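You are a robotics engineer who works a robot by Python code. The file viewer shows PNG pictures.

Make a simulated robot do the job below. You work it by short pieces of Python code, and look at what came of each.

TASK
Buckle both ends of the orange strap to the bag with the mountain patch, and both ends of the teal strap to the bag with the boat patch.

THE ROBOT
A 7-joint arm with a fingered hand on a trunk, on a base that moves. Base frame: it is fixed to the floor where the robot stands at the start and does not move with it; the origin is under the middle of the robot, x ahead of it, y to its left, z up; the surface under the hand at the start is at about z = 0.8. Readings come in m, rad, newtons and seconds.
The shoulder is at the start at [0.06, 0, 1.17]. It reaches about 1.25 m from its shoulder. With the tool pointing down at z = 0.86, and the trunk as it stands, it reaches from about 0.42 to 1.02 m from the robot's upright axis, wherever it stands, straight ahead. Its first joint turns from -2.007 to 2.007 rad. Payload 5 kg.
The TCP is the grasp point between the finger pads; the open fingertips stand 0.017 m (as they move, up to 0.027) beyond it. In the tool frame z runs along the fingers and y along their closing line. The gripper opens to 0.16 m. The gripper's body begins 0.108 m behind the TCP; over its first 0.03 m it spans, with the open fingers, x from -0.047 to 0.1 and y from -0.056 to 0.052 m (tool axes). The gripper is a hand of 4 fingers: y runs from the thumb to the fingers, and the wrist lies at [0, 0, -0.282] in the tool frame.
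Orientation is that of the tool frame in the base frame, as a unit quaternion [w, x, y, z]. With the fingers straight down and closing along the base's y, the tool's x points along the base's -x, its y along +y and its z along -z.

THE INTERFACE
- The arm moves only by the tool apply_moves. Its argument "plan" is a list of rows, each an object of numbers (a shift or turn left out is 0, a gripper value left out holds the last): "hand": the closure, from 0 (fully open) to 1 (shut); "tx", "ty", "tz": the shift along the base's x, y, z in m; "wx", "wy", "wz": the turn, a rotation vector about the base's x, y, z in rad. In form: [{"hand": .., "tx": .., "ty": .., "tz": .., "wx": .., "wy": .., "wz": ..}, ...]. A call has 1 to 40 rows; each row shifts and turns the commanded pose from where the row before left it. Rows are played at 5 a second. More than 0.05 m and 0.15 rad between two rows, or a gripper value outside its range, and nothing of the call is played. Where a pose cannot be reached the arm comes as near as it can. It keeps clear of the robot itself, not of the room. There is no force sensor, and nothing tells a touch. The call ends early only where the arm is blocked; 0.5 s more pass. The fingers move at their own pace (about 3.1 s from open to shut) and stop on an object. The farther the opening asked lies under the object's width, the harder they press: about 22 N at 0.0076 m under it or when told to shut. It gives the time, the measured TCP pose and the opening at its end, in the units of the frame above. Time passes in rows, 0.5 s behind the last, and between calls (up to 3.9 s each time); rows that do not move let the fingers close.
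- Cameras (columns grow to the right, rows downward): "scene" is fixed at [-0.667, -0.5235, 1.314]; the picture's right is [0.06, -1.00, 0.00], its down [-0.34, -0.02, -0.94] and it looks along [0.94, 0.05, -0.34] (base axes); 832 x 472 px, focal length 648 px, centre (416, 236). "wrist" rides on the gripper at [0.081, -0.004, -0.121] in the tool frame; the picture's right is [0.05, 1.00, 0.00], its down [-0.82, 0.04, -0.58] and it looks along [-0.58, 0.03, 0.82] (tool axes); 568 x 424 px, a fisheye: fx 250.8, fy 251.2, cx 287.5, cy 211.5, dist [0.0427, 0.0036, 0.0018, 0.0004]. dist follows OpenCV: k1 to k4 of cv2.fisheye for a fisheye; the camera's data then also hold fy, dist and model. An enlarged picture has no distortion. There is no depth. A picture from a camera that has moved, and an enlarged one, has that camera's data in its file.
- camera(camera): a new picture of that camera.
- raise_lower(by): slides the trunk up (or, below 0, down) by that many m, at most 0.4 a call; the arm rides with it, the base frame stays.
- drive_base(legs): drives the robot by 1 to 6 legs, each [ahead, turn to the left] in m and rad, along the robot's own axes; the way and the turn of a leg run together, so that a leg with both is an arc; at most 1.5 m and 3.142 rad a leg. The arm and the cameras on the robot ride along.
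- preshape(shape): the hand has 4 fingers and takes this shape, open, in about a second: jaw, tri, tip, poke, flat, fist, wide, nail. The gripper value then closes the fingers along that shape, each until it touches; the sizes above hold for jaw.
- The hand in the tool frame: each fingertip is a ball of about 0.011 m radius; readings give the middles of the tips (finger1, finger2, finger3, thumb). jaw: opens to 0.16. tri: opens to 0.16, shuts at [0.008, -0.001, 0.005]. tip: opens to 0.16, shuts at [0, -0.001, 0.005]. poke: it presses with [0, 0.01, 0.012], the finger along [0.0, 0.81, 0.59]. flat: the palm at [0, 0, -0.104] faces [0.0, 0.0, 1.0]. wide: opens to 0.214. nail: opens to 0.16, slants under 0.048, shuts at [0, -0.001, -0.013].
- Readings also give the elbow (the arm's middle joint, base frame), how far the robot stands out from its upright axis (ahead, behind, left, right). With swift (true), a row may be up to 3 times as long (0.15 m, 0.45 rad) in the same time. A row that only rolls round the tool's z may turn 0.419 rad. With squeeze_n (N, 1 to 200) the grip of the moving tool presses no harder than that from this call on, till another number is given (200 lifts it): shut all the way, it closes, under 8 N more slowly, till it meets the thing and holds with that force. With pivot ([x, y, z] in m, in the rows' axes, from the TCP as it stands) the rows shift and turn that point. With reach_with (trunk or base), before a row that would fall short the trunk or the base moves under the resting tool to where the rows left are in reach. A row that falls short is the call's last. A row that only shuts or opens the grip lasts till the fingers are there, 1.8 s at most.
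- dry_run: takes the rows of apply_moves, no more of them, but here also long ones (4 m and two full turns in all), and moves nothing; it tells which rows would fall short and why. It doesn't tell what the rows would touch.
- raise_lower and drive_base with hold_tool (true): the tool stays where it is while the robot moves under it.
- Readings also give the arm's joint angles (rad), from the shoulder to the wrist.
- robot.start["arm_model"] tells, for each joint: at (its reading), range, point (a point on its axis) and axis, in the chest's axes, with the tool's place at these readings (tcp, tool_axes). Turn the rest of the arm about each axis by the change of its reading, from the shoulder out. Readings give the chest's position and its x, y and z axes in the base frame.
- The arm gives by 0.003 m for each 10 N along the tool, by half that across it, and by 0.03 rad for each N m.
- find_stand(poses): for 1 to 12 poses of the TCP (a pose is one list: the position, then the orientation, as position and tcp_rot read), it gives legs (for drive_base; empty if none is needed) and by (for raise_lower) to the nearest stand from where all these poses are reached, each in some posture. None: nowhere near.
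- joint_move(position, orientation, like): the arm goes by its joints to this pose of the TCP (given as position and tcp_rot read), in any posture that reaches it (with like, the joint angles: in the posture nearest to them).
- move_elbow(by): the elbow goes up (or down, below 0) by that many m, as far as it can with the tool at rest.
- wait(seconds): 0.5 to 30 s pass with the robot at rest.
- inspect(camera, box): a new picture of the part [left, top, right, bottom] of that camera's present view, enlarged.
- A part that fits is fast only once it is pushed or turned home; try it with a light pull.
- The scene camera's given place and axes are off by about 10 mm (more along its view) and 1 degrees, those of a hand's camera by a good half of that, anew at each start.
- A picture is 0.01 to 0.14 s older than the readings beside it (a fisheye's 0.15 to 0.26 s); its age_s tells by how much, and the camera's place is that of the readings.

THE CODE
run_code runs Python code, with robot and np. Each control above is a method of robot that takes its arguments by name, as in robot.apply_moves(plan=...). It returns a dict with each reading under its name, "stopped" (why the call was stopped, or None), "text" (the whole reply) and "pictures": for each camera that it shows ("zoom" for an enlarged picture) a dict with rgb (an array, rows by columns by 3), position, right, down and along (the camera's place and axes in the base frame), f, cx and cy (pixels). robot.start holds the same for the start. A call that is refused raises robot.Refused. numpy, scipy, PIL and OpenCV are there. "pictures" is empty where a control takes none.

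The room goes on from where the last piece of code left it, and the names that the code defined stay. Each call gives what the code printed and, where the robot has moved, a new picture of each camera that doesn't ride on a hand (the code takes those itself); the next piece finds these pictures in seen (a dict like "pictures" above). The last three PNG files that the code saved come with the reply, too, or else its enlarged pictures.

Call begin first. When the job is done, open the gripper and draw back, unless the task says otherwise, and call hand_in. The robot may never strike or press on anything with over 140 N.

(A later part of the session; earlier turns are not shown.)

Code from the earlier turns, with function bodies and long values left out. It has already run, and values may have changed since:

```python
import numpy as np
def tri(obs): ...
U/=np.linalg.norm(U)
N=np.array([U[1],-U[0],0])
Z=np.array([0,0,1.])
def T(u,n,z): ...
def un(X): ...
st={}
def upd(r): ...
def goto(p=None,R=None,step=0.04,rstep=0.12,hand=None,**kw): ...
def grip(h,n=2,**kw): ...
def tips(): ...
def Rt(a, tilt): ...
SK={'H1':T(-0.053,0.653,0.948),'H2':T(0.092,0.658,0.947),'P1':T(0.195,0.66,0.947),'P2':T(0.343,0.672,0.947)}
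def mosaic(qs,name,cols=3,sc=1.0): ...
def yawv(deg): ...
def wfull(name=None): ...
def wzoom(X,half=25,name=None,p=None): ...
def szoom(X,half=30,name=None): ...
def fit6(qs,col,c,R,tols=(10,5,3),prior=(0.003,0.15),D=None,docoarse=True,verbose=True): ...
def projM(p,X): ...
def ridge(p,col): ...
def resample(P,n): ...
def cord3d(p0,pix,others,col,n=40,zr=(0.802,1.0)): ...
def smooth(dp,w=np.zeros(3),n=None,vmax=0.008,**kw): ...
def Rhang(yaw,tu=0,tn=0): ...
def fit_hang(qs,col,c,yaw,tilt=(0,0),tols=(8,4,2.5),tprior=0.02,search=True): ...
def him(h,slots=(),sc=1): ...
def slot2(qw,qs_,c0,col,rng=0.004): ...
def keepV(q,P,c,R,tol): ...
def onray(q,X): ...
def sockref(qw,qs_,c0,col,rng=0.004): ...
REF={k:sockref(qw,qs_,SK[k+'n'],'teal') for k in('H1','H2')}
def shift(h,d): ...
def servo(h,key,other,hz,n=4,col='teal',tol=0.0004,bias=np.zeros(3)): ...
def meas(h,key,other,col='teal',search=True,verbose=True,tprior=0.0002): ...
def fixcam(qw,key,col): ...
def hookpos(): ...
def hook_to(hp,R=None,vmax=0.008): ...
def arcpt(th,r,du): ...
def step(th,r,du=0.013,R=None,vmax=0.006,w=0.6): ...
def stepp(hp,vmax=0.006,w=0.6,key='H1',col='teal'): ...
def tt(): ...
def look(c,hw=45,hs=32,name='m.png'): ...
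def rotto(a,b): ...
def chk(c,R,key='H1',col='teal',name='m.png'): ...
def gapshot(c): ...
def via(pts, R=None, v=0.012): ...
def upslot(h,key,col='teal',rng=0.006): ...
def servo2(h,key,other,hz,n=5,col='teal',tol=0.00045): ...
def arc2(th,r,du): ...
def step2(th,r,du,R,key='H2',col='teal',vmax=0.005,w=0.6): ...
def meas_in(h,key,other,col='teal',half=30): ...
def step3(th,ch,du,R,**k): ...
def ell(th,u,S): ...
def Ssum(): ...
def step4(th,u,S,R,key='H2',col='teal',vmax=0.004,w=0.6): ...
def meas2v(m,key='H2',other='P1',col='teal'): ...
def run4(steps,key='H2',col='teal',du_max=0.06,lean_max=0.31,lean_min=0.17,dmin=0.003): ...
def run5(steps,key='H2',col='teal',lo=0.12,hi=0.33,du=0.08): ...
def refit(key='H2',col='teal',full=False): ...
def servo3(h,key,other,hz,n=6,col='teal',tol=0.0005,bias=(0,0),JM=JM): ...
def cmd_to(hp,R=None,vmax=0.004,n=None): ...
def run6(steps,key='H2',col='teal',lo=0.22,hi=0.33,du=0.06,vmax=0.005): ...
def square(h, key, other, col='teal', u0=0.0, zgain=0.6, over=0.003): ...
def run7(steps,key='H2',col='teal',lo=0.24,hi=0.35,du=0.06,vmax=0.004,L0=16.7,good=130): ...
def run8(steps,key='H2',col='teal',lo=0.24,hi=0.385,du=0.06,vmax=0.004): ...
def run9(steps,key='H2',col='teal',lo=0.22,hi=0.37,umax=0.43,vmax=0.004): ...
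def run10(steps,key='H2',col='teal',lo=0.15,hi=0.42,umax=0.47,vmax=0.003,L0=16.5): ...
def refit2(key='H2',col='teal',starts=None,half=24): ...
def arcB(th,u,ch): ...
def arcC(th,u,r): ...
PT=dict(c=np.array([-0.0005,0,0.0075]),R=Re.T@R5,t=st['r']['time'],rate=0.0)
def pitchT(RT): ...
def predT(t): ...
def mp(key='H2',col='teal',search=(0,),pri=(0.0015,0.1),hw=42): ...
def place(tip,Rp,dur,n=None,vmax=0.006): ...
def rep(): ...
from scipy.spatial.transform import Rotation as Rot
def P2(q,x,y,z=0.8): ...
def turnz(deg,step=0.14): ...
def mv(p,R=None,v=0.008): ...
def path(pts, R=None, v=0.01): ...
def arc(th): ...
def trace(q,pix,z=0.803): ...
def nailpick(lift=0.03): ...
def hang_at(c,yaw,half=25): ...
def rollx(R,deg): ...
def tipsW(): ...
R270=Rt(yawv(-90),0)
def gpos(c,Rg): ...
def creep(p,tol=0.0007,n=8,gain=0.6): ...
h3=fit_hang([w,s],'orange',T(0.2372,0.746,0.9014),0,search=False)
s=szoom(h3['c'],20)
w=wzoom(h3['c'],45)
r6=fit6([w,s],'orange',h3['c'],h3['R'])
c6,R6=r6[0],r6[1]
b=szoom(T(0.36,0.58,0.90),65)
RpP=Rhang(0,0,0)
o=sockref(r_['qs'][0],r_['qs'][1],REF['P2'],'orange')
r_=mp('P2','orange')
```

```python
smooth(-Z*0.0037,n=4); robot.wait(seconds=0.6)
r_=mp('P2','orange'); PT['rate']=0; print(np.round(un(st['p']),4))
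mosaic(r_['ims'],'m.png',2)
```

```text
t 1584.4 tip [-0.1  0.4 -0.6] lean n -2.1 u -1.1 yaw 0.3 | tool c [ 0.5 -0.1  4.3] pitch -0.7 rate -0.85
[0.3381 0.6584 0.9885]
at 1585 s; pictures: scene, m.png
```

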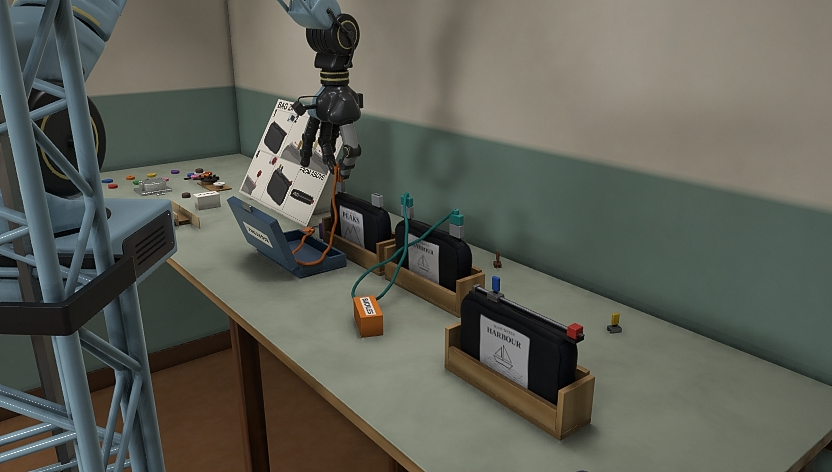

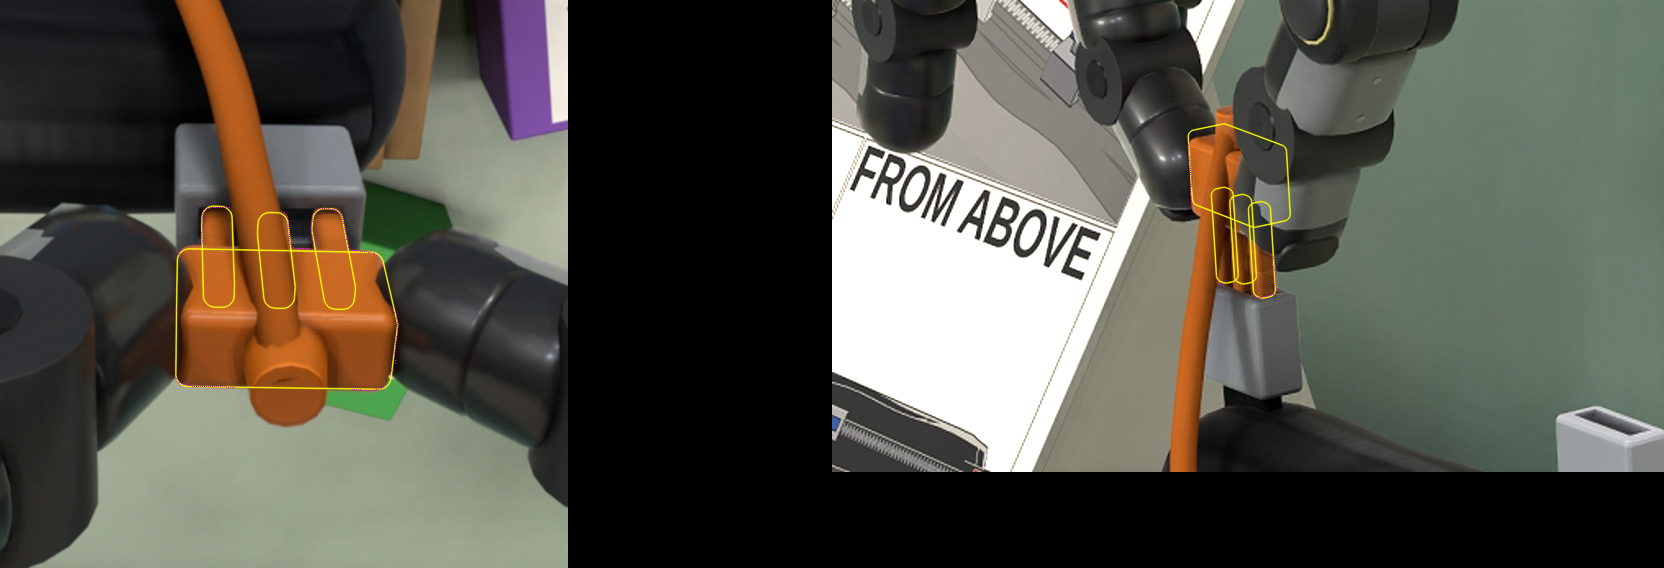

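```python
grip(1.0,1,squeeze_n=22)
ims=[]
for i in range(3):
    z0=st['p'][2]
    smooth(-Z*0.004,n=4); rep()
    ims.append(szoom(REF['P2']+Z*0.008,20))
    if i==0 and z0-st['p'][2]<0.002: print('blocked early'); break
ims.append(wzoom(REF['P2']+Z*0.008,42))
mosaic(ims,'m.png',2)
```

```text
[0.3362 0.6572 0.9858] [0.3361 0.6574 0.9856]
[0.3368 0.6569 0.9832] [0.3369 0.6574 0.9824]
[0.3371 0.6571 0.9798] [0.3372 0.6572 0.9798]
at 1590 s; pictures: scene, m.png
```

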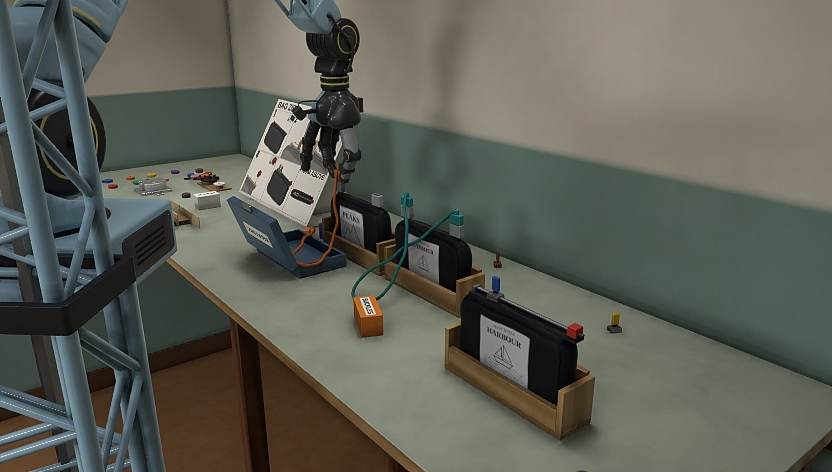

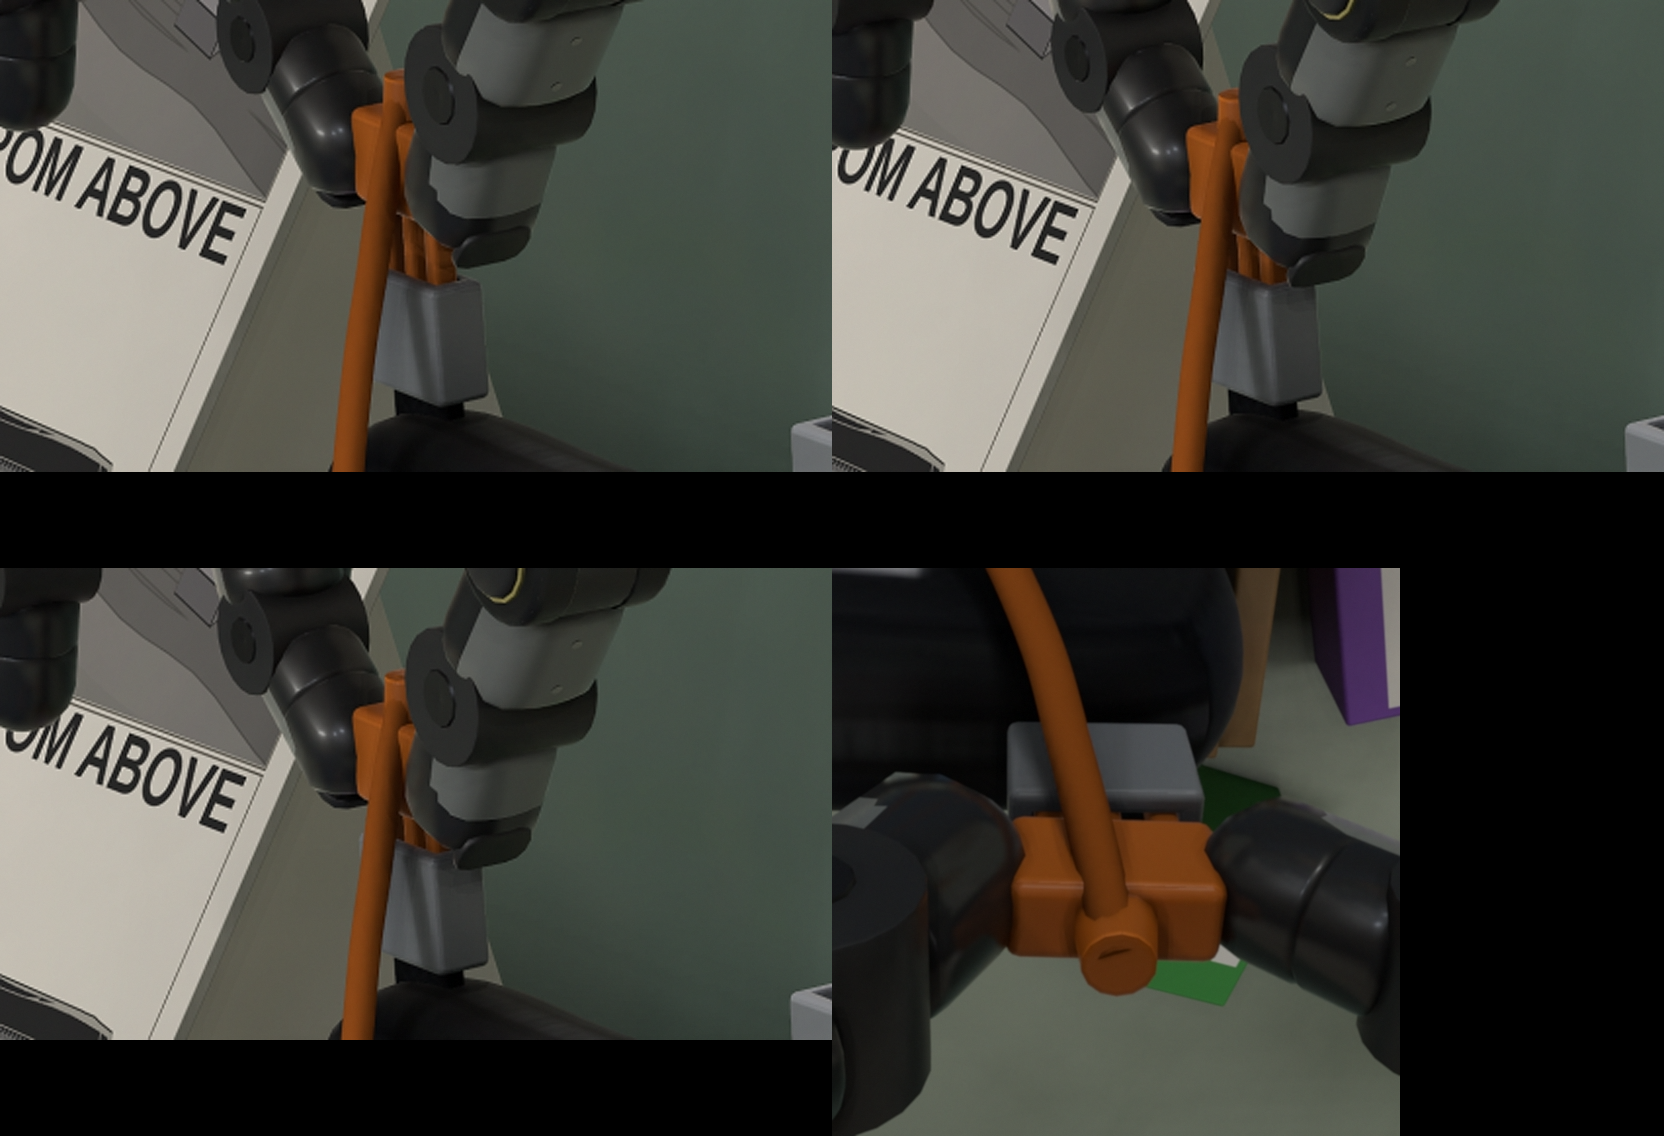

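```python
ims=[]
for i in range(4):
    smooth(-Z*0.004,n=4); rep()
    ims.append(szoom(REF['P2']+Z*0.008,20))
    if st['p'][2]<0.9740: break
ims=ims[-3:]+[wzoom(REF['P2']+Z*0.008,42)]
mosaic(ims,'m.png',2)
```

```text
[0.3366 0.6584 0.9776] [0.3369 0.658  0.9775]
[0.3364 0.6569 0.9744] [0.3363 0.6569 0.9742]
[0.339  0.6586 0.9717] [0.3388 0.6579 0.9719]
at 1595 s; pictures: scene, m.png
```

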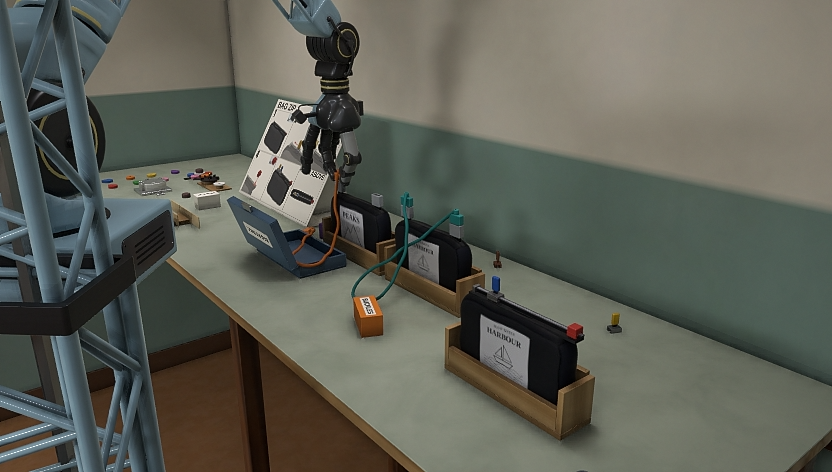

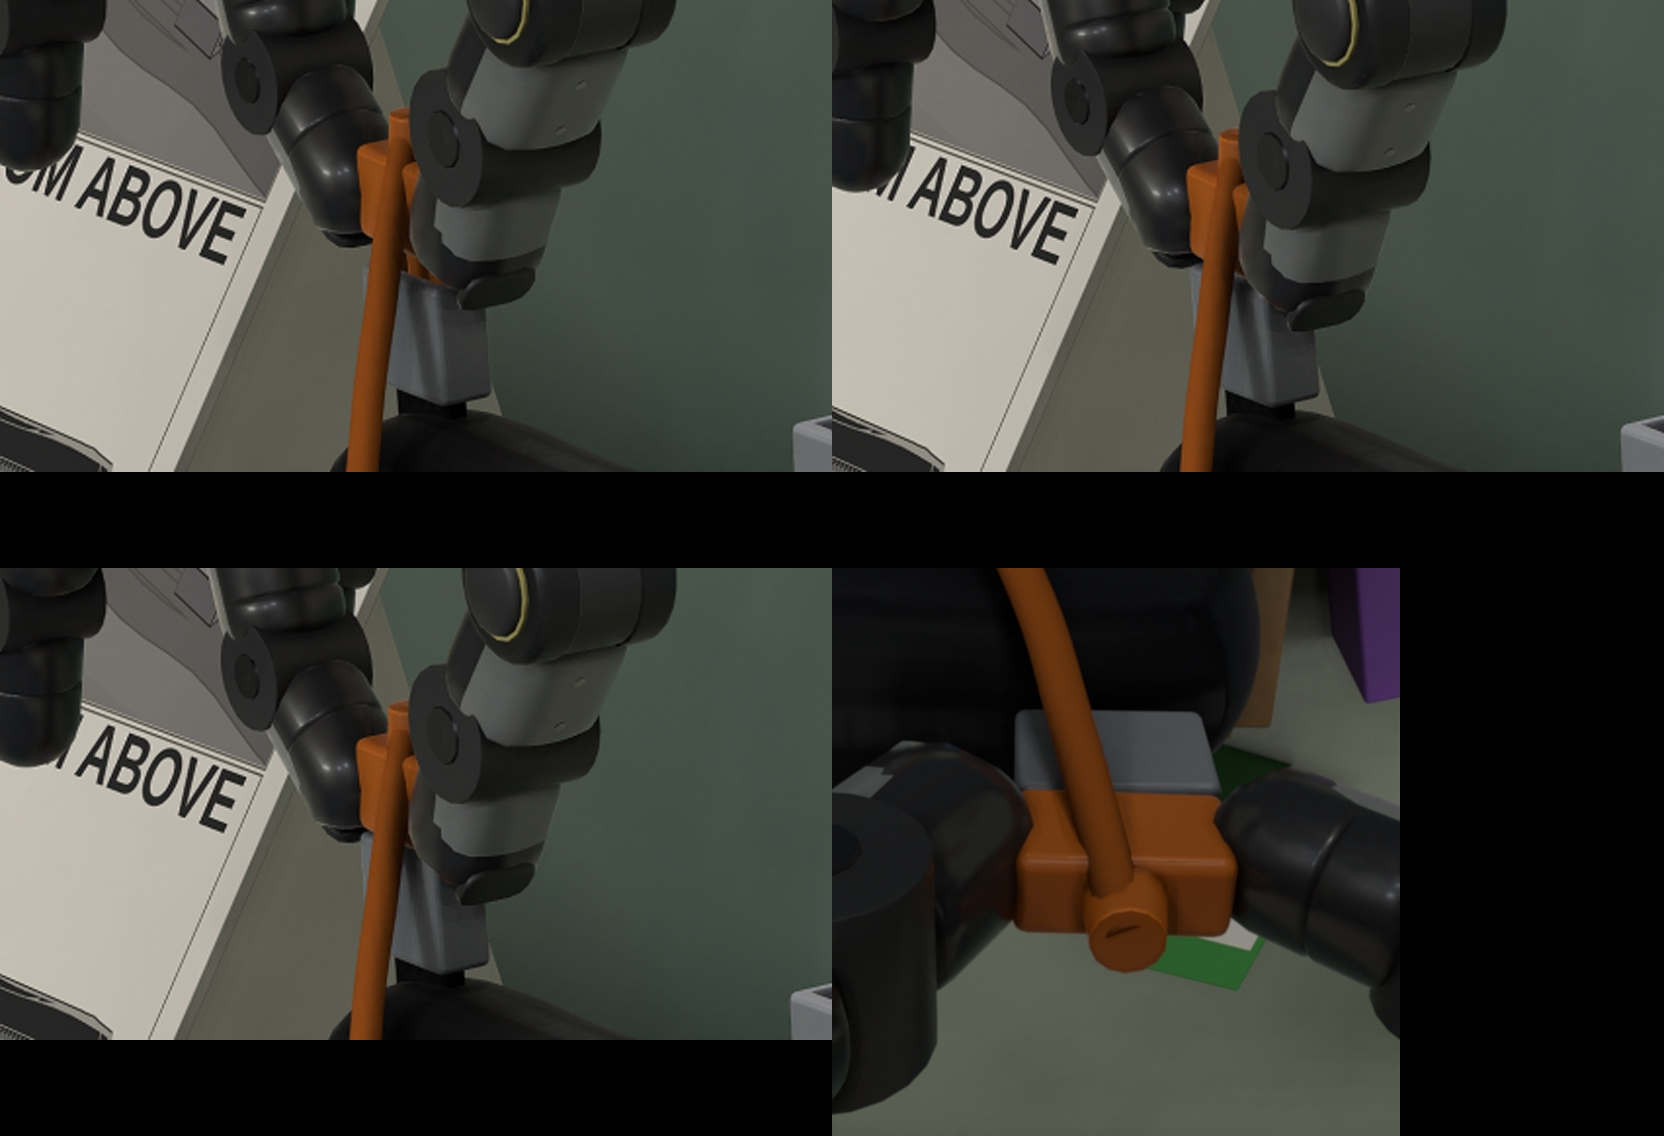

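```python
ims=[]
smooth(-Z*0.0025,n=3); rep(); ims.append(szoom(REF['P2']+Z*0.0,18))
smooth(Z*0.009,n=6); rep()
smooth(Z*0.003,n=3); rep(); ims.append(szoom(REF['P2']+Z*0.0,18))
smooth(Z*0.003,n=3); rep(); ims.append(szoom(REF['P2']+Z*0.0,18))
ims.append(wzoom(REF['P2']+Z*0.008,42))
mosaic(ims,'m.png',2)
```

```text
[0.3379 0.658  0.9708] [0.3374 0.6578 0.9706]
[0.338  0.658  0.9729] [0.3381 0.6576 0.9719]
[0.3377 0.6575 0.9721] [0.3375 0.6572 0.9717]
[0.3391 0.6572 0.9764] [0.3384 0.6574 0.9758]
at 1601 s; pictures: scene, m.png
```

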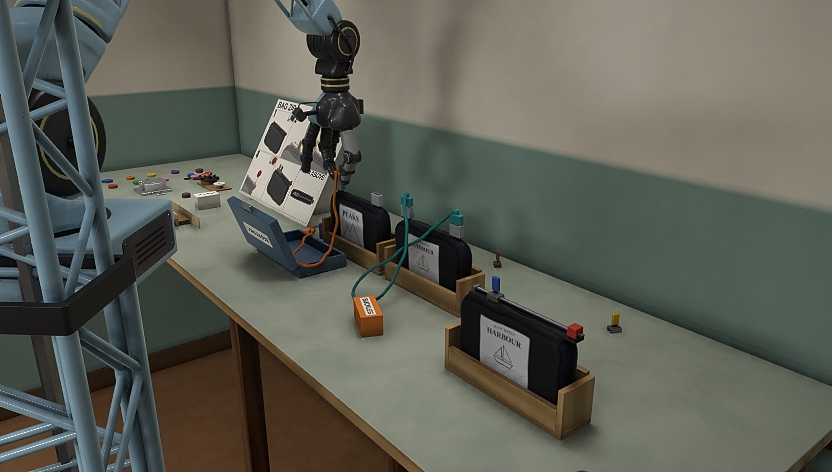

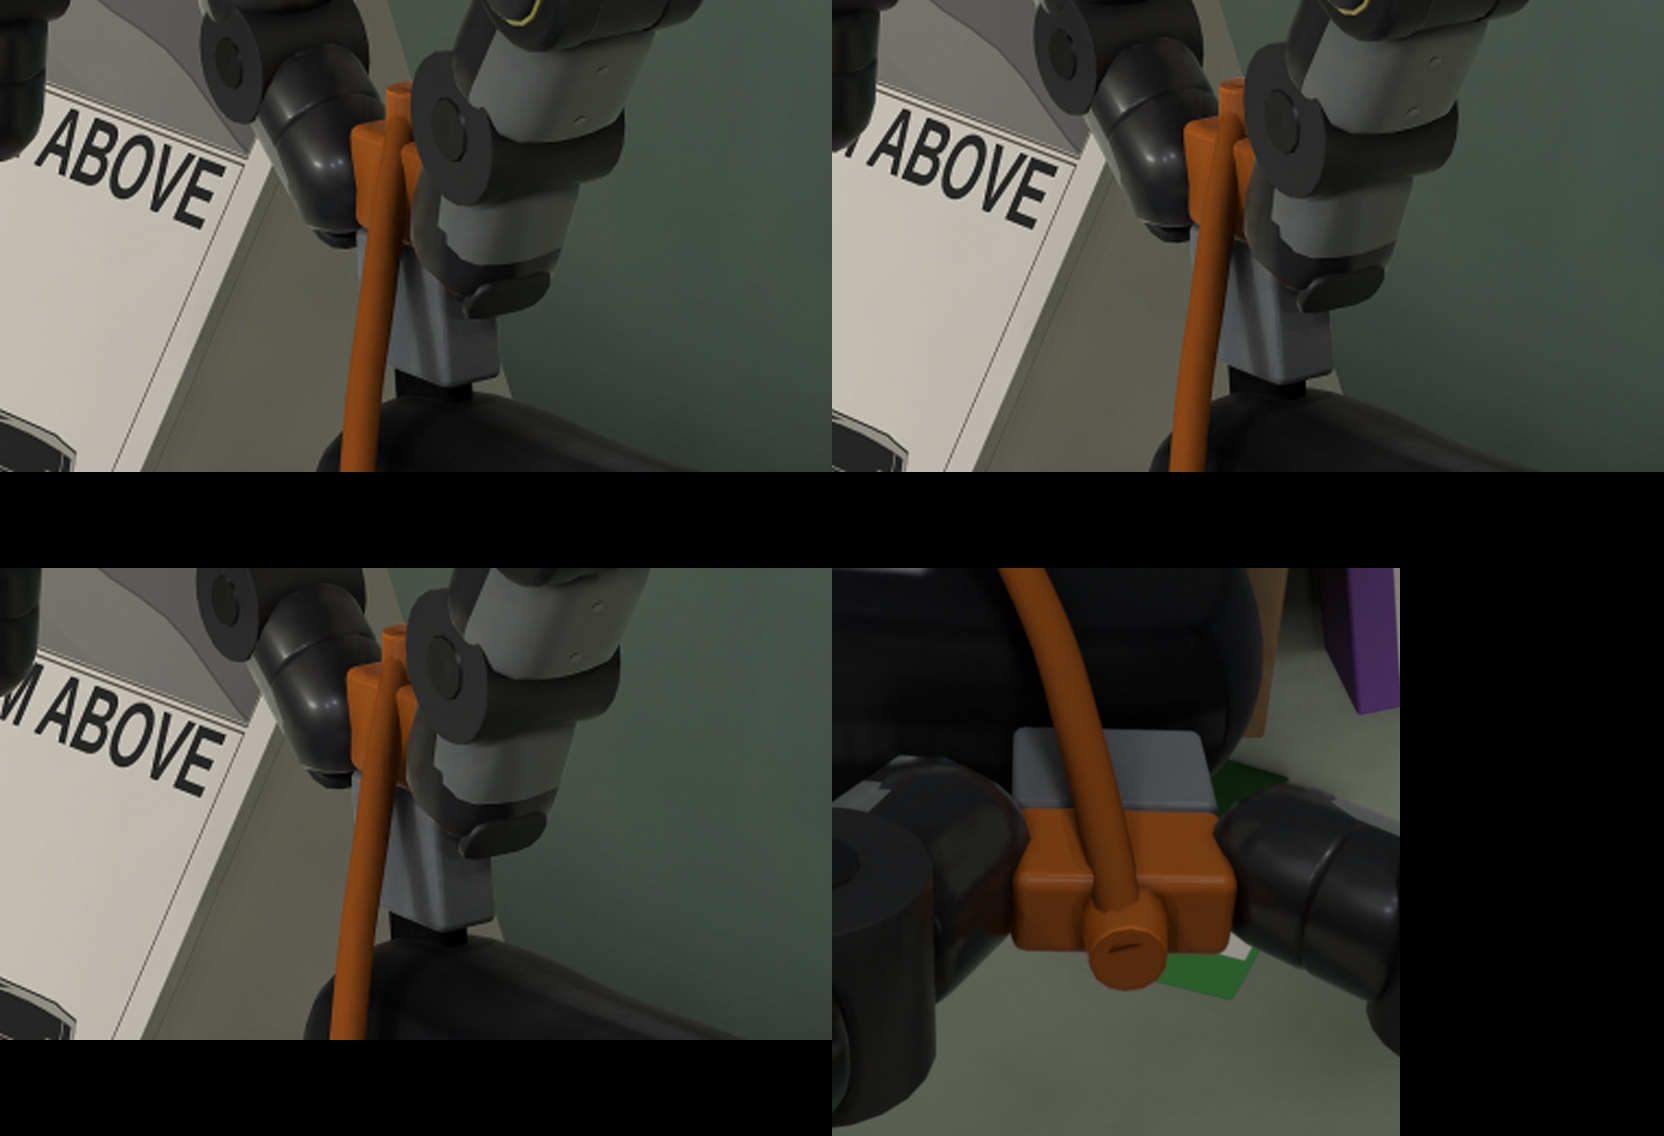

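```python
smooth(-Z*0.0045,n=4); rep()
grip(0.85,2,squeeze_n=4); grip(0.78,2); grip(0.70,3); rep()
smooth(Z*0.06,vmax=0.012); rep()
a=szoom(T(0.3,0.64,0.94),40)
mv(T(0.41,0.62,1.04),R270,v=0.012); robot.wait(seconds=0.6); rep()
q=wfull('w.png'); b=szoom(T(0.38,0.58,0.86),50)
mosaic([a,b],'m.png',2)
```

```text
[0.337  0.6577 0.9721] [0.3368 0.6577 0.9718]
[0.3372 0.6574 0.9723] [0.337  0.6574 0.972 ]
[0.3377 0.6577 1.0329] [0.3382 0.6574 1.0323]
[0.4106 0.6196 1.0393] [0.4098 0.6192 1.0387]
at 1613 s; pictures: scene, w.png, m.png
```

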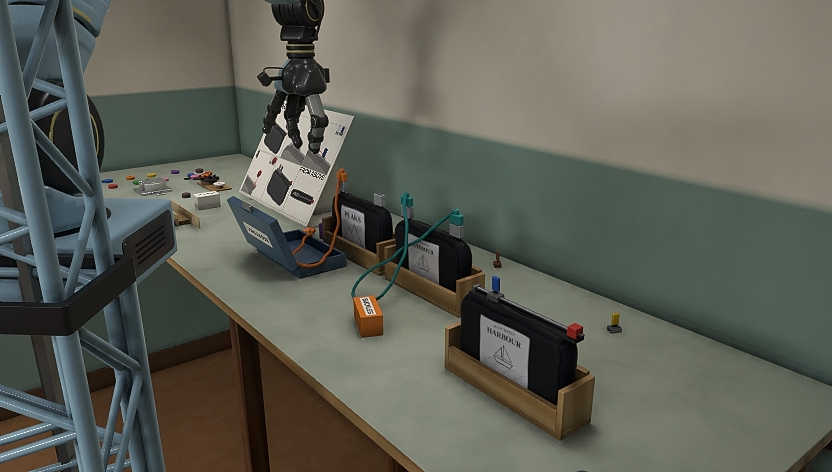

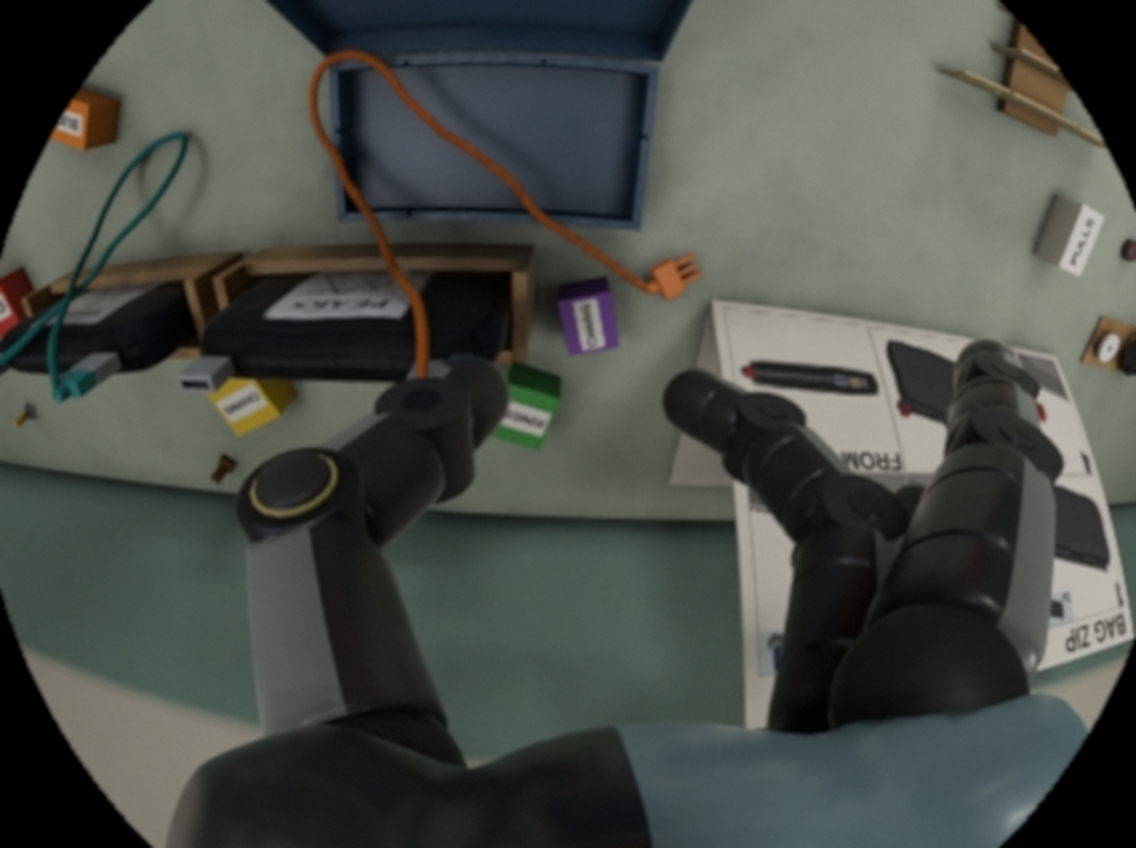

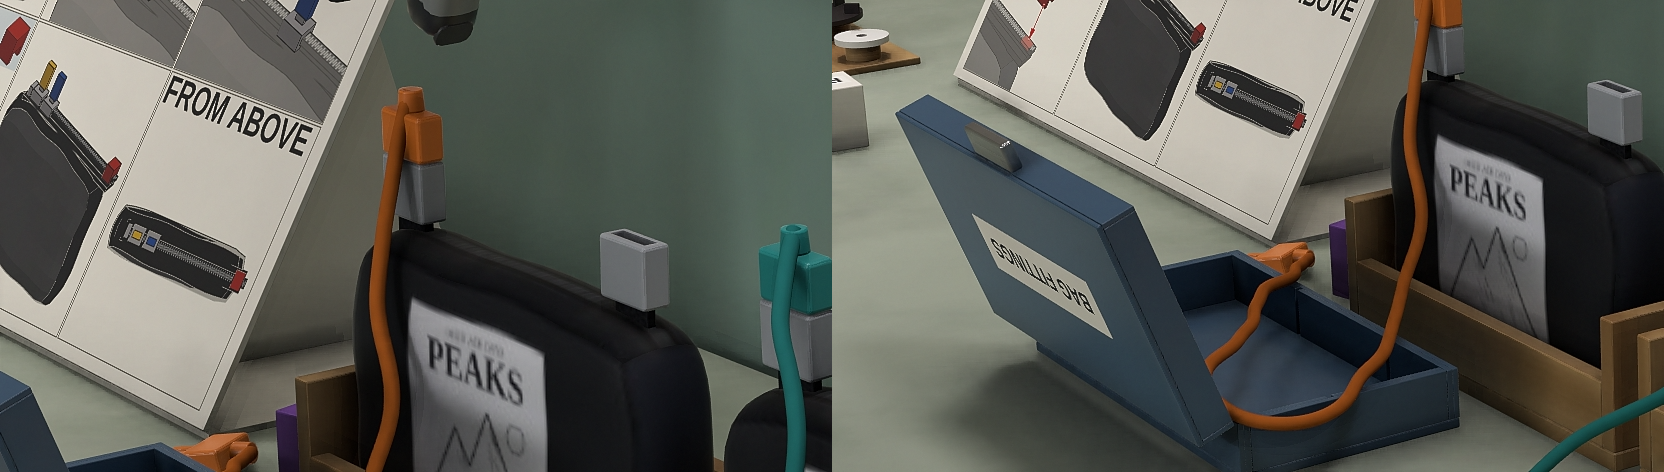

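```python
qA=q
mv(T(0.33,0.58,1.04),R270,v=0.012); robot.wait(seconds=0.6); rep()
qB=wfull('wB.png')
mv(T(0.46,0.55,1.02),Rt(yawv(-130),0),v=0.012); robot.wait(seconds=0.6); rep()
qC=wfull('wC.png')
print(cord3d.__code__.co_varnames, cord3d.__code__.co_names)
```

```text
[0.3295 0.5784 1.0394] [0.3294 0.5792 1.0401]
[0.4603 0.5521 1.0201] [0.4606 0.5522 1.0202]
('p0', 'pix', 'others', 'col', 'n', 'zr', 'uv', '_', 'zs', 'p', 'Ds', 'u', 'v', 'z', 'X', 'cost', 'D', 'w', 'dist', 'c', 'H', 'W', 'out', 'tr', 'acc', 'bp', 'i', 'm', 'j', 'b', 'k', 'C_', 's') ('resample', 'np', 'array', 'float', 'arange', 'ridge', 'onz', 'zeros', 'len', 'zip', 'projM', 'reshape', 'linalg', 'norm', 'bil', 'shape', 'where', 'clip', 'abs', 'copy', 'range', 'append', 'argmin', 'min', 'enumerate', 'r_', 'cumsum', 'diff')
at 1621 s; pictures: scene, wB.png, wC.png
```

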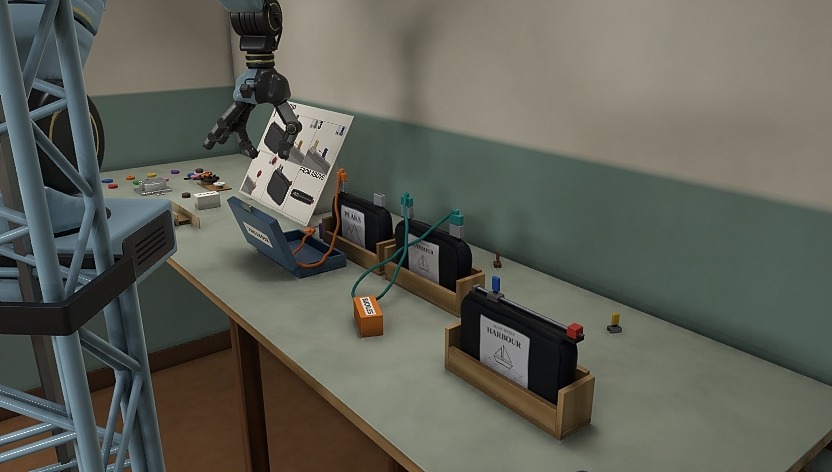

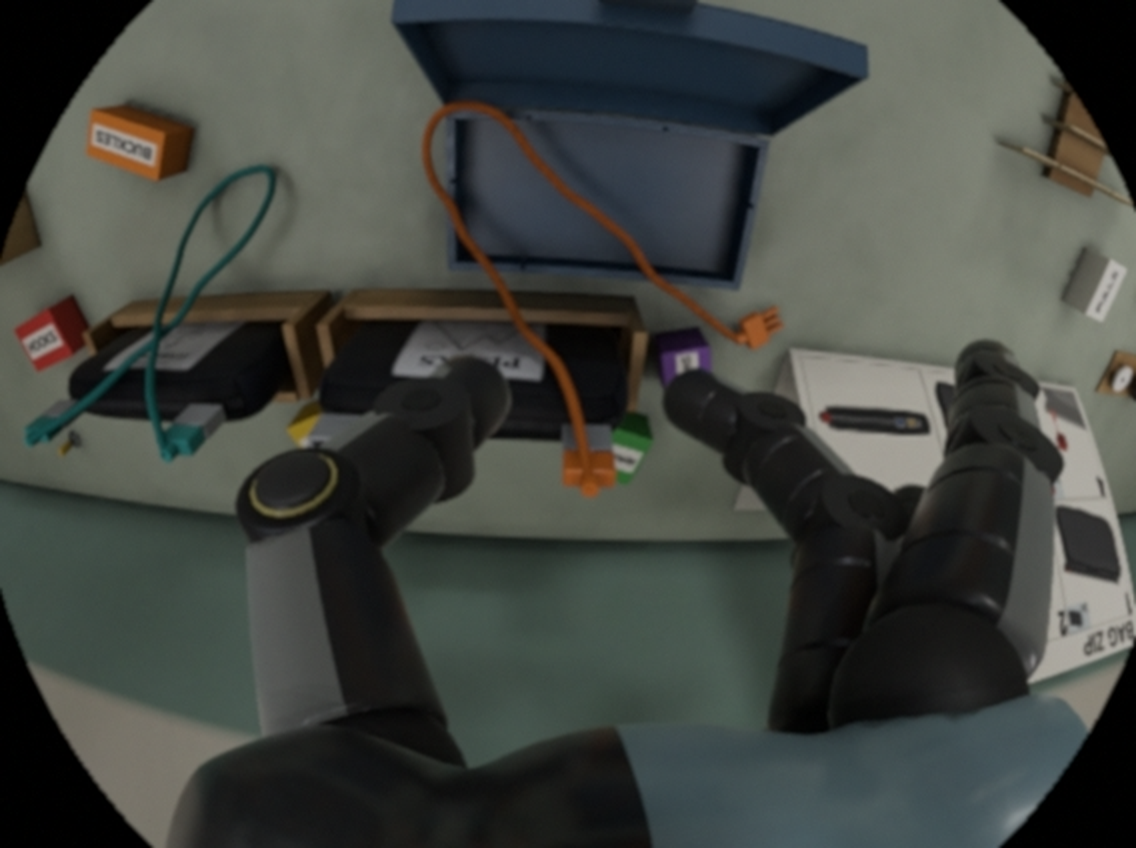

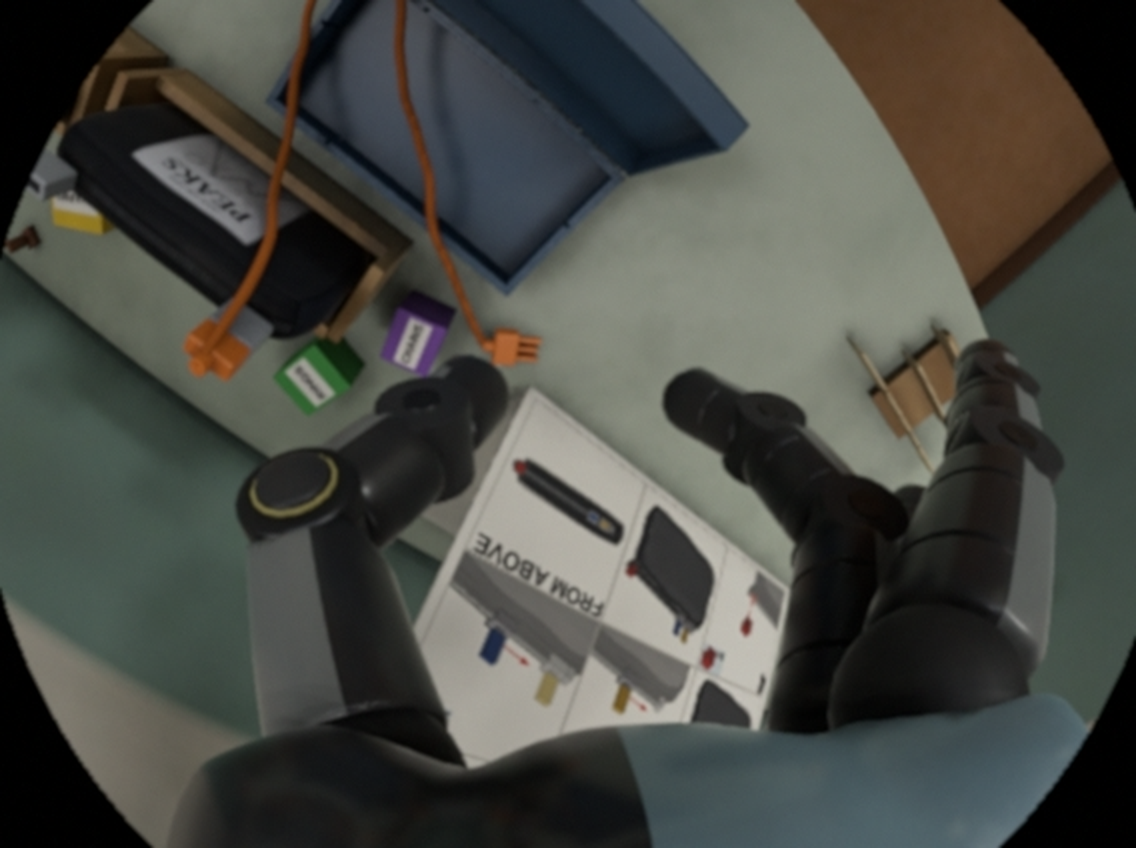

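```python
pix=[(740,338),(705,315),(672,292),(650,272),(630,243),(600,217),(565,190),(535,160),(510,125),(485,108),(455,107),(433,123),(427,155),(437,187),(455,215),(470,245),(495,275),(515,315),(548,355),(570,395),(582,435),(588,470)]
sS=szoom(T(0.36,0.58,0.88),60)
C=cord3d(qB,[(x/2,y/2) for x,y in pix],[qA,qC,sS],'orange',n=50)
print(type(C), [type(x) for x in C] if isinstance(C,tuple) else C.shape)
CC=C[0] if isinstance(C,tuple) else C
ss=np.r_[0,np.cumsum(np.linalg.norm(np.diff(CC,axis=0),axis=1))]
for p,s_ in list(zip(CC,ss))[::2]: print(np.round(un(p),3),round(s_,3))
def T3(*obs):
    X=tri([(q_,x/2,y/2) for q_,x,y in obs]); X=X[0] if isinstance(X,tuple) else X
    return np.round(un(X),3)
print('lid rim +u',T3((qB,867,78),(qC,727,148)),'lid outer +u',T3((qB,866,45),(qC,749,125)))
print('hinge +u',T3((qB,772,135),(qC,626,174),(qA,661,62)))
print('tray back +u top',T3((qB,740,290),(qC,506,296),(qA,640,229)),'-u',T3((qB,448,268),(qC,268,103),(qA,340,221)))
print('cradle front +u',T3((qB,647,331),(qC,383,263),(qA,530,270)))
print('plug1 top',T3((qB,590,488),(qC,198,362)))
```

```text
<class 'tuple'> [<class 'numpy.ndarray'>, <class 'numpy.ndarray'>, <class 'list'>]
[0.465 0.654 0.816] 0.0
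[0.436 0.637 0.826] 0.035
[0.412 0.623 0.828] 0.063
[0.39  0.608 0.832] 0.09
[0.373 0.59  0.836] 0.115
[0.358 0.573 0.838] 0.139
[0.34 0.56 0.84] 0.161
[0.323 0.548 0.838] 0.182
[0.307 0.535 0.84 ] 0.203
[0.295 0.518 0.84 ] 0.223
[0.282 0.503 0.842] 0.243
[0.265 0.495 0.846] 0.263
[0.243 0.499 0.83 ] 0.292
[0.231 0.516 0.828] 0.314
[0.233 0.537 0.828] 0.336
[0.243 0.556 0.832] 0.358
[0.254 0.575 0.836] 0.38
[0.267 0.591 0.846] 0.403
[0.282 0.604 0.858] 0.426
[0.292 0.619 0.87 ] 0.448
[0.305 0.63  0.886] 0.471
[0.318 0.635 0.908] 0.498
[0.327 0.642 0.928] 0.521
[0.333 0.65  0.946] 0.541
[0.336 0.655 0.966] 0.562
lid rim +u [0.456 0.46  0.933] lid outer +u [0.457 0.444 0.924]
hinge +u [0.453 0.5   0.83 ]
tray back +u top [0.451 0.61  0.832] -u [0.239 0.61  0.817]
cradle front +u [0.378 0.631 0.867]
plug1 top [0.339 0.664 0.983]
at 1621 s; pictures: 2360_zoom.png
```

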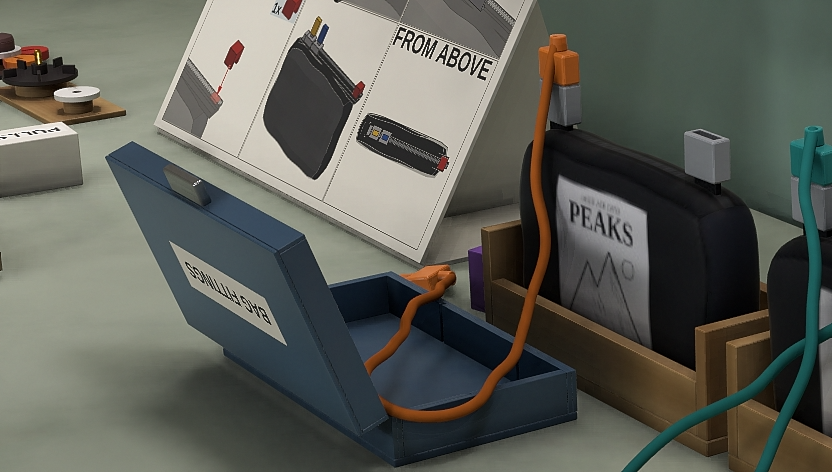

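```python
def chain(pts,k=4):
    out=[]
    for (a,ra),(b,rb) in zip(pts[:-1],pts[1:]):
        for t in np.linspace(0,1,k): out.append((np.array(a)*(1-t)+np.array(b)*t,ra*(1-t)+rb*t))
    return out
def handmodel(op):
    d=0.011*op
    S=[]
    S+=[(p,r,'mid') for p,r in chain([((0,0.008+d,-0.011),0.0115),((0,0.0376+d,-0.017),0.012),((0,0.066+d*0.6,-0.053),0.013),((0,0.036,-0.109),0.014)])]
    S+=[(p,r,'thumb') for p,r in chain([((0,-0.013-d,-0.0136),0.0135),((0,-0.034-d,-0.021),0.015),((0,-0.058-d*0.7,-0.057),0.020),((0,-0.029,-0.112),0.017)])]
    for x in (-0.03,0.03):
        pts=[((x,0.124,-0.015),0.0115),((x,0.117,-0.04),0.013),((x,0.095,-0.075),0.013),((x,0.036,-0.109),0.014)] if op else [((x,0.097,0.003),0.0115),((x,0.0995,-0.024),0.013),((x,0.087,-0.063),0.013),((x,0.036,-0.109),0.014)]
        S+=[(p,r,'spare') for p,r in chain(pts)]
    for x in (-0.032,0,0.032):
        for y in (-0.041,0,0.037):
            for z in (-0.123,-0.15,-0.18): S.append((np.array([x,y,z]),0.016,'palm'))
    for x,z in ((0.085,-0.123),(0.092,-0.14),(0.065,-0.15),(0.05,-0.16)): S.append((np.array([x,-0.004,z]),0.018,'cam'))
    return S
HM=handmodel(0)+handmodel(1)
HP=np.array([s_[0] for s_ in HM]); HR=np.array([s_[1] for s_ in HM]); HN=[s_[2] for s_ in HM]
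BOX={'back':((0.238,0.604,0.7),(0.453,0.611,0.83)),'front':((0.238,0.499,0.7),(0.453,0.506,0.83)),'sideL':((0.238,0.499,0.7),(0.245,0.611,0.83)),'sideR':((0.446,0.499,0.7),(0.453,0.611,0.83)),'floor':((-1,0.335,0.7),(2,1,0.806)),
 'cradle':((0.152,0.631,0.7),(0.379,0.687,0.85)),'cend':((0.368,0.631,0.7),(0.379,0.687,0.87)),'cend2':((0.13,0.631,0.7),(0.163,0.687,0.87)),'bag':((0.165,0.640,0.7),(0.367,0.685,0.932)),'P2':((0.325,0.652,0.9),(0.352,0.67,0.99)),'P1':((0.182,0.652,0.9),(0.208,0.67,0.96)),
 'harb':((-0.08,0.64,0.7),(0.123,0.68,0.932)),'H2':((0.08,0.65,0.9),(0.109,0.667,0.99)),'chains':((0.39,0.65,0.7),(0.447,0.70,0.85)),'sign':((0.51,0.67,0.7),(0.9,0.9,1.1)),'wall':((-1,0.88,0),(2,1,2))}
M_=np.array([U,N,Z])
CU=CC@M_.T
def boxd(P,lo,hi):
    d=np.maximum(np.array(lo)-P,P-np.array(hi)); return np.linalg.norm(np.maximum(d,0),axis=1)+np.minimum(d.max(1),0)
la=np.array([0,-0.04,0.103]); lL=np.linalg.norm(la); la/=lL; lb=np.array([0,la[2],-la[1]])
def clear(p,R,soft=None):
    P=(p+HP@R.T)@M_.T; out={}
    for k,(lo,hi) in BOX.items():
        d=boxd(P,lo,hi)-HR; i=d.argmin(); out[k]=(d[i],HN[i])
    Q=P-np.array([0,0.50,0.83]); Q=np.column_stack([Q[:,0],Q@lb,Q@la])
    d=boxd(Q,(0.238,-0.022,-0.01),(0.457,0,lL+0.003))-HR; i=d.argmin(); out['lid']=(d[i],HN[i])
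    if soft is not None:
        d=np.linalg.norm(P[:,None]-soft[None],axis=2).min(1)-HR-0.003; i=d.argmin(); out['leg1']=(d[i],HN[i])
    return out
def Rypr(yaw,roll,pitch):
    R=Rt(yawv(yaw),0)
    return R@Rot.from_euler('xy',[-roll,pitch],degrees=True).as_matrix()
print(Rypr(270,20,0)[2,1])
soft=CU[ss>0.27]
res=[]
for s0 in (0.11,0.125,0.14,0.155,0.17):
    G=np.array([np.interp(s0,ss,CC[:,k]) for k in range(3)])
    for yaw in list(range(10,81,5))+list(range(190,261,5)):
        for roll in range(-10,41,5):
            for pitch in (-15,-8,0,8,15):
                R=Rypr(yaw,roll,pitch); o=clear(G+R[:,2]*0.004,R,soft)
                hard=min((v[0],k,v[1]) for k,v in o.items() if k!='leg1')
                res.append((min(hard[0],o['leg1'][0]+0.006),s0,yaw,roll,pitch,hard,o['leg1']))
res.sort(key=lambda r:-r[0])
for r in res[:14]: print(round(r[0],4),r[1:5],(round(r[5][0],4),)+r[5][1:],round(r[6][0],4),r[6][1])
print()
for r in [r for r in res if r[2]>180][:8]: print(round(r[0],4),r[1:5],(round(r[5][0],4),)+r[5][1:],round(r[6][0],4),r[6][1])
```

```text
0.34202014332566866
0.0192 (0.155, 80, 20, 8) (np.float64(0.0196), 'floor', 'thumb') 0.0132 spare
0.0178 (0.17, 80, 20, 8) (np.float64(0.0178), 'lid', 'palm') 0.0193 spare
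0.016 (0.155, 80, 20, 0) (np.float64(0.016), 'cradle', 'spare') 0.0115 spare
0.0155 (0.17, 75, 20, 0) (np.float64(0.0155), 'bag', 'spare') 0.0174 spare
0.0154 (0.155, 75, 25, 8) (np.float64(0.0154), 'floor', 'thumb') 0.0131 spare
0.0154 (0.155, 80, 25, 8) (np.float64(0.0154), 'floor', 'thumb') 0.0157 spare
0.0154 (0.17, 80, 25, -8) (np.float64(0.0154), 'floor', 'thumb') 0.0189 spare
0.0154 (0.155, 80, 25, 0) (np.float64(0.0154), 'floor', 'thumb') 0.0129 spare
0.0154 (0.17, 75, 25, 0) (np.float64(0.0154), 'floor', 'thumb') 0.0195 spare
0.0154 (0.17, 80, 25, 0) (np.float64(0.0154), 'floor', 'thumb') 0.0213 spare
0.0148 (0.17, 80, 25, 8) (np.float64(0.0148), 'lid', 'palm') 0.024 spare
0.0144 (0.155, 75, 20, 8) (np.float64(0.0144), 'bag', 'spare') 0.0111 spare
0.0134 (0.17, 80, 20, 0) (np.float64(0.0134), 'bag', 'cam') 0.0171 spare
0.0134 (0.155, 80, 20, 15) (np.float64(0.0134), 'lid', 'palm') 0.0143 spare

0.0113 (0.155, 260, 15, 0) (np.float64(0.0142), 'lid', 'cam') 0.0053 thumb
0.0109 (0.17, 260, 15, 8) (np.float64(0.0109), 'lid', 'spare') 0.0053 thumb
0.0085 (0.155, 260, 10, 0) (np.float64(0.0085), 'sideR', 'spare') 0.0099 thumb
0.0075 (0.155, 255, 15, 0) (np.float64(0.0077), 'lid', 'spare') 0.0015 thumb
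0.0069 (0.14, 255, 10, 0) (np.float64(0.0071), 'sideR', 'spare') 0.0009 thumb
0.0069 (0.17, 260, 15, 0) (np.float64(0.0069), 'lid', 'spare') 0.0072 thumb
0.0067 (0.14, 260, 15, 0) (np.float64(0.0106), 'bag', 'palm') 0.0007 thumb
0.0067 (0.17, 260, 20, 0) (np.float64(0.0067), 'lid', 'cam') 0.0022 thumb
at 1621 s; pictures: none, as the robot has not moved
```

```python
s0=0.158
G2=np.array([np.interp(s0,ss,CC[:,k]) for k in range(3)])
Rk=Rypr(75,20,5)
HM=handmodel(0)+handmodel(1.7)
HP=np.array([s_[0] for s_ in HM]); HR=np.array([s_[1] for s_ in HM]); HN=[s_[2] for s_ in HM]
def cl(p,R,soft=soft):
    o=clear(p,R,soft); print(np.round(un(p),3),[(k,round(float(v[0])*1000),v[1]) for k,v in sorted(o.items(),key=lambda kv:kv[1][0])[:4]])
for d in (0,0.02,0.04,0.07,0.1,0.15): cl(G2+Rk[:,2]*0.004+Z*d,Rk)
for d in (0.02,0.04,0.07,0.1,0.15): cl(G2+Rk[:,2]*(0.004-d),Rk)
upd(robot.preshape(shape='nail')); grip(0.76,3,squeeze_n=5)
for y in (-70,0,45):
    goto(T(0.41,0.53,1.06),Rt(yawv(y),0),step=0.03,rstep=0.13)
mv(G2-Rk[:,2]*0.17,Rk,v=0.012); rep()
print(np.round(st['r']['joint angles'],2))
qD=wfull('w.png')
```

```text
[0.341 0.562 0.836] [('leg1', 12, 'spare'), ('bag', 13, 'spare'), ('cradle', 15, 'spare'), ('floor', 17, 'thumb')]
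[0.341 0.562 0.856] [('bag', 13, 'spare'), ('leg1', 23, 'spare'), ('lid', 31, 'palm'), ('cradle', 32, 'spare')]
[0.341 0.562 0.876] [('bag', 13, 'spare'), ('leg1', 37, 'spare'), ('P1', 37, 'spare'), ('lid', 42, 'palm')]
[0.341 0.562 0.906] [('bag', 17, 'spare'), ('P1', 37, 'spare'), ('P2', 50, 'spare'), ('lid', 53, 'thumb')]
[0.341 0.562 0.936] [('bag', 35, 'spare'), ('P1', 48, 'spare'), ('P2', 59, 'spare'), ('lid', 64, 'thumb')]
[0.341 0.562 0.986] [('P2', 71, 'spare'), ('P1', 76, 'spare'), ('bag', 80, 'spare'), ('leg1', 84, 'mid')]
[0.347 0.559 0.855] [('bag', 17, 'spare'), ('leg1', 18, 'spare'), ('lid', 28, 'palm'), ('front', 32, 'thumb')]
[0.353 0.556 0.874] [('bag', 20, 'spare'), ('leg1', 29, 'spare'), ('lid', 35, 'thumb'), ('front', 42, 'thumb')]
[0.362 0.551 0.902] [('bag', 28, 'spare'), ('lid', 41, 'thumb'), ('leg1', 43, 'spare'), ('P2', 53, 'spare')]
[0.372 0.546 0.93 ] [('bag', 42, 'spare'), ('lid', 46, 'thumb'), ('P2', 54, 'spare'), ('leg1', 54, 'spare')]
[0.387 0.537 0.977] [('P2', 59, 'spare'), ('lid', 61, 'thumb'), ('sign', 69, 'cam'), ('leg1', 72, 'spare')]
[0.3952 0.5339 0.9992] [0.3954 0.5329 0.9988]
[-0.71  0.83 -1.08  1.9   0.46  0.88  1.63]
at 1635 s; pictures: scene, w.png
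```

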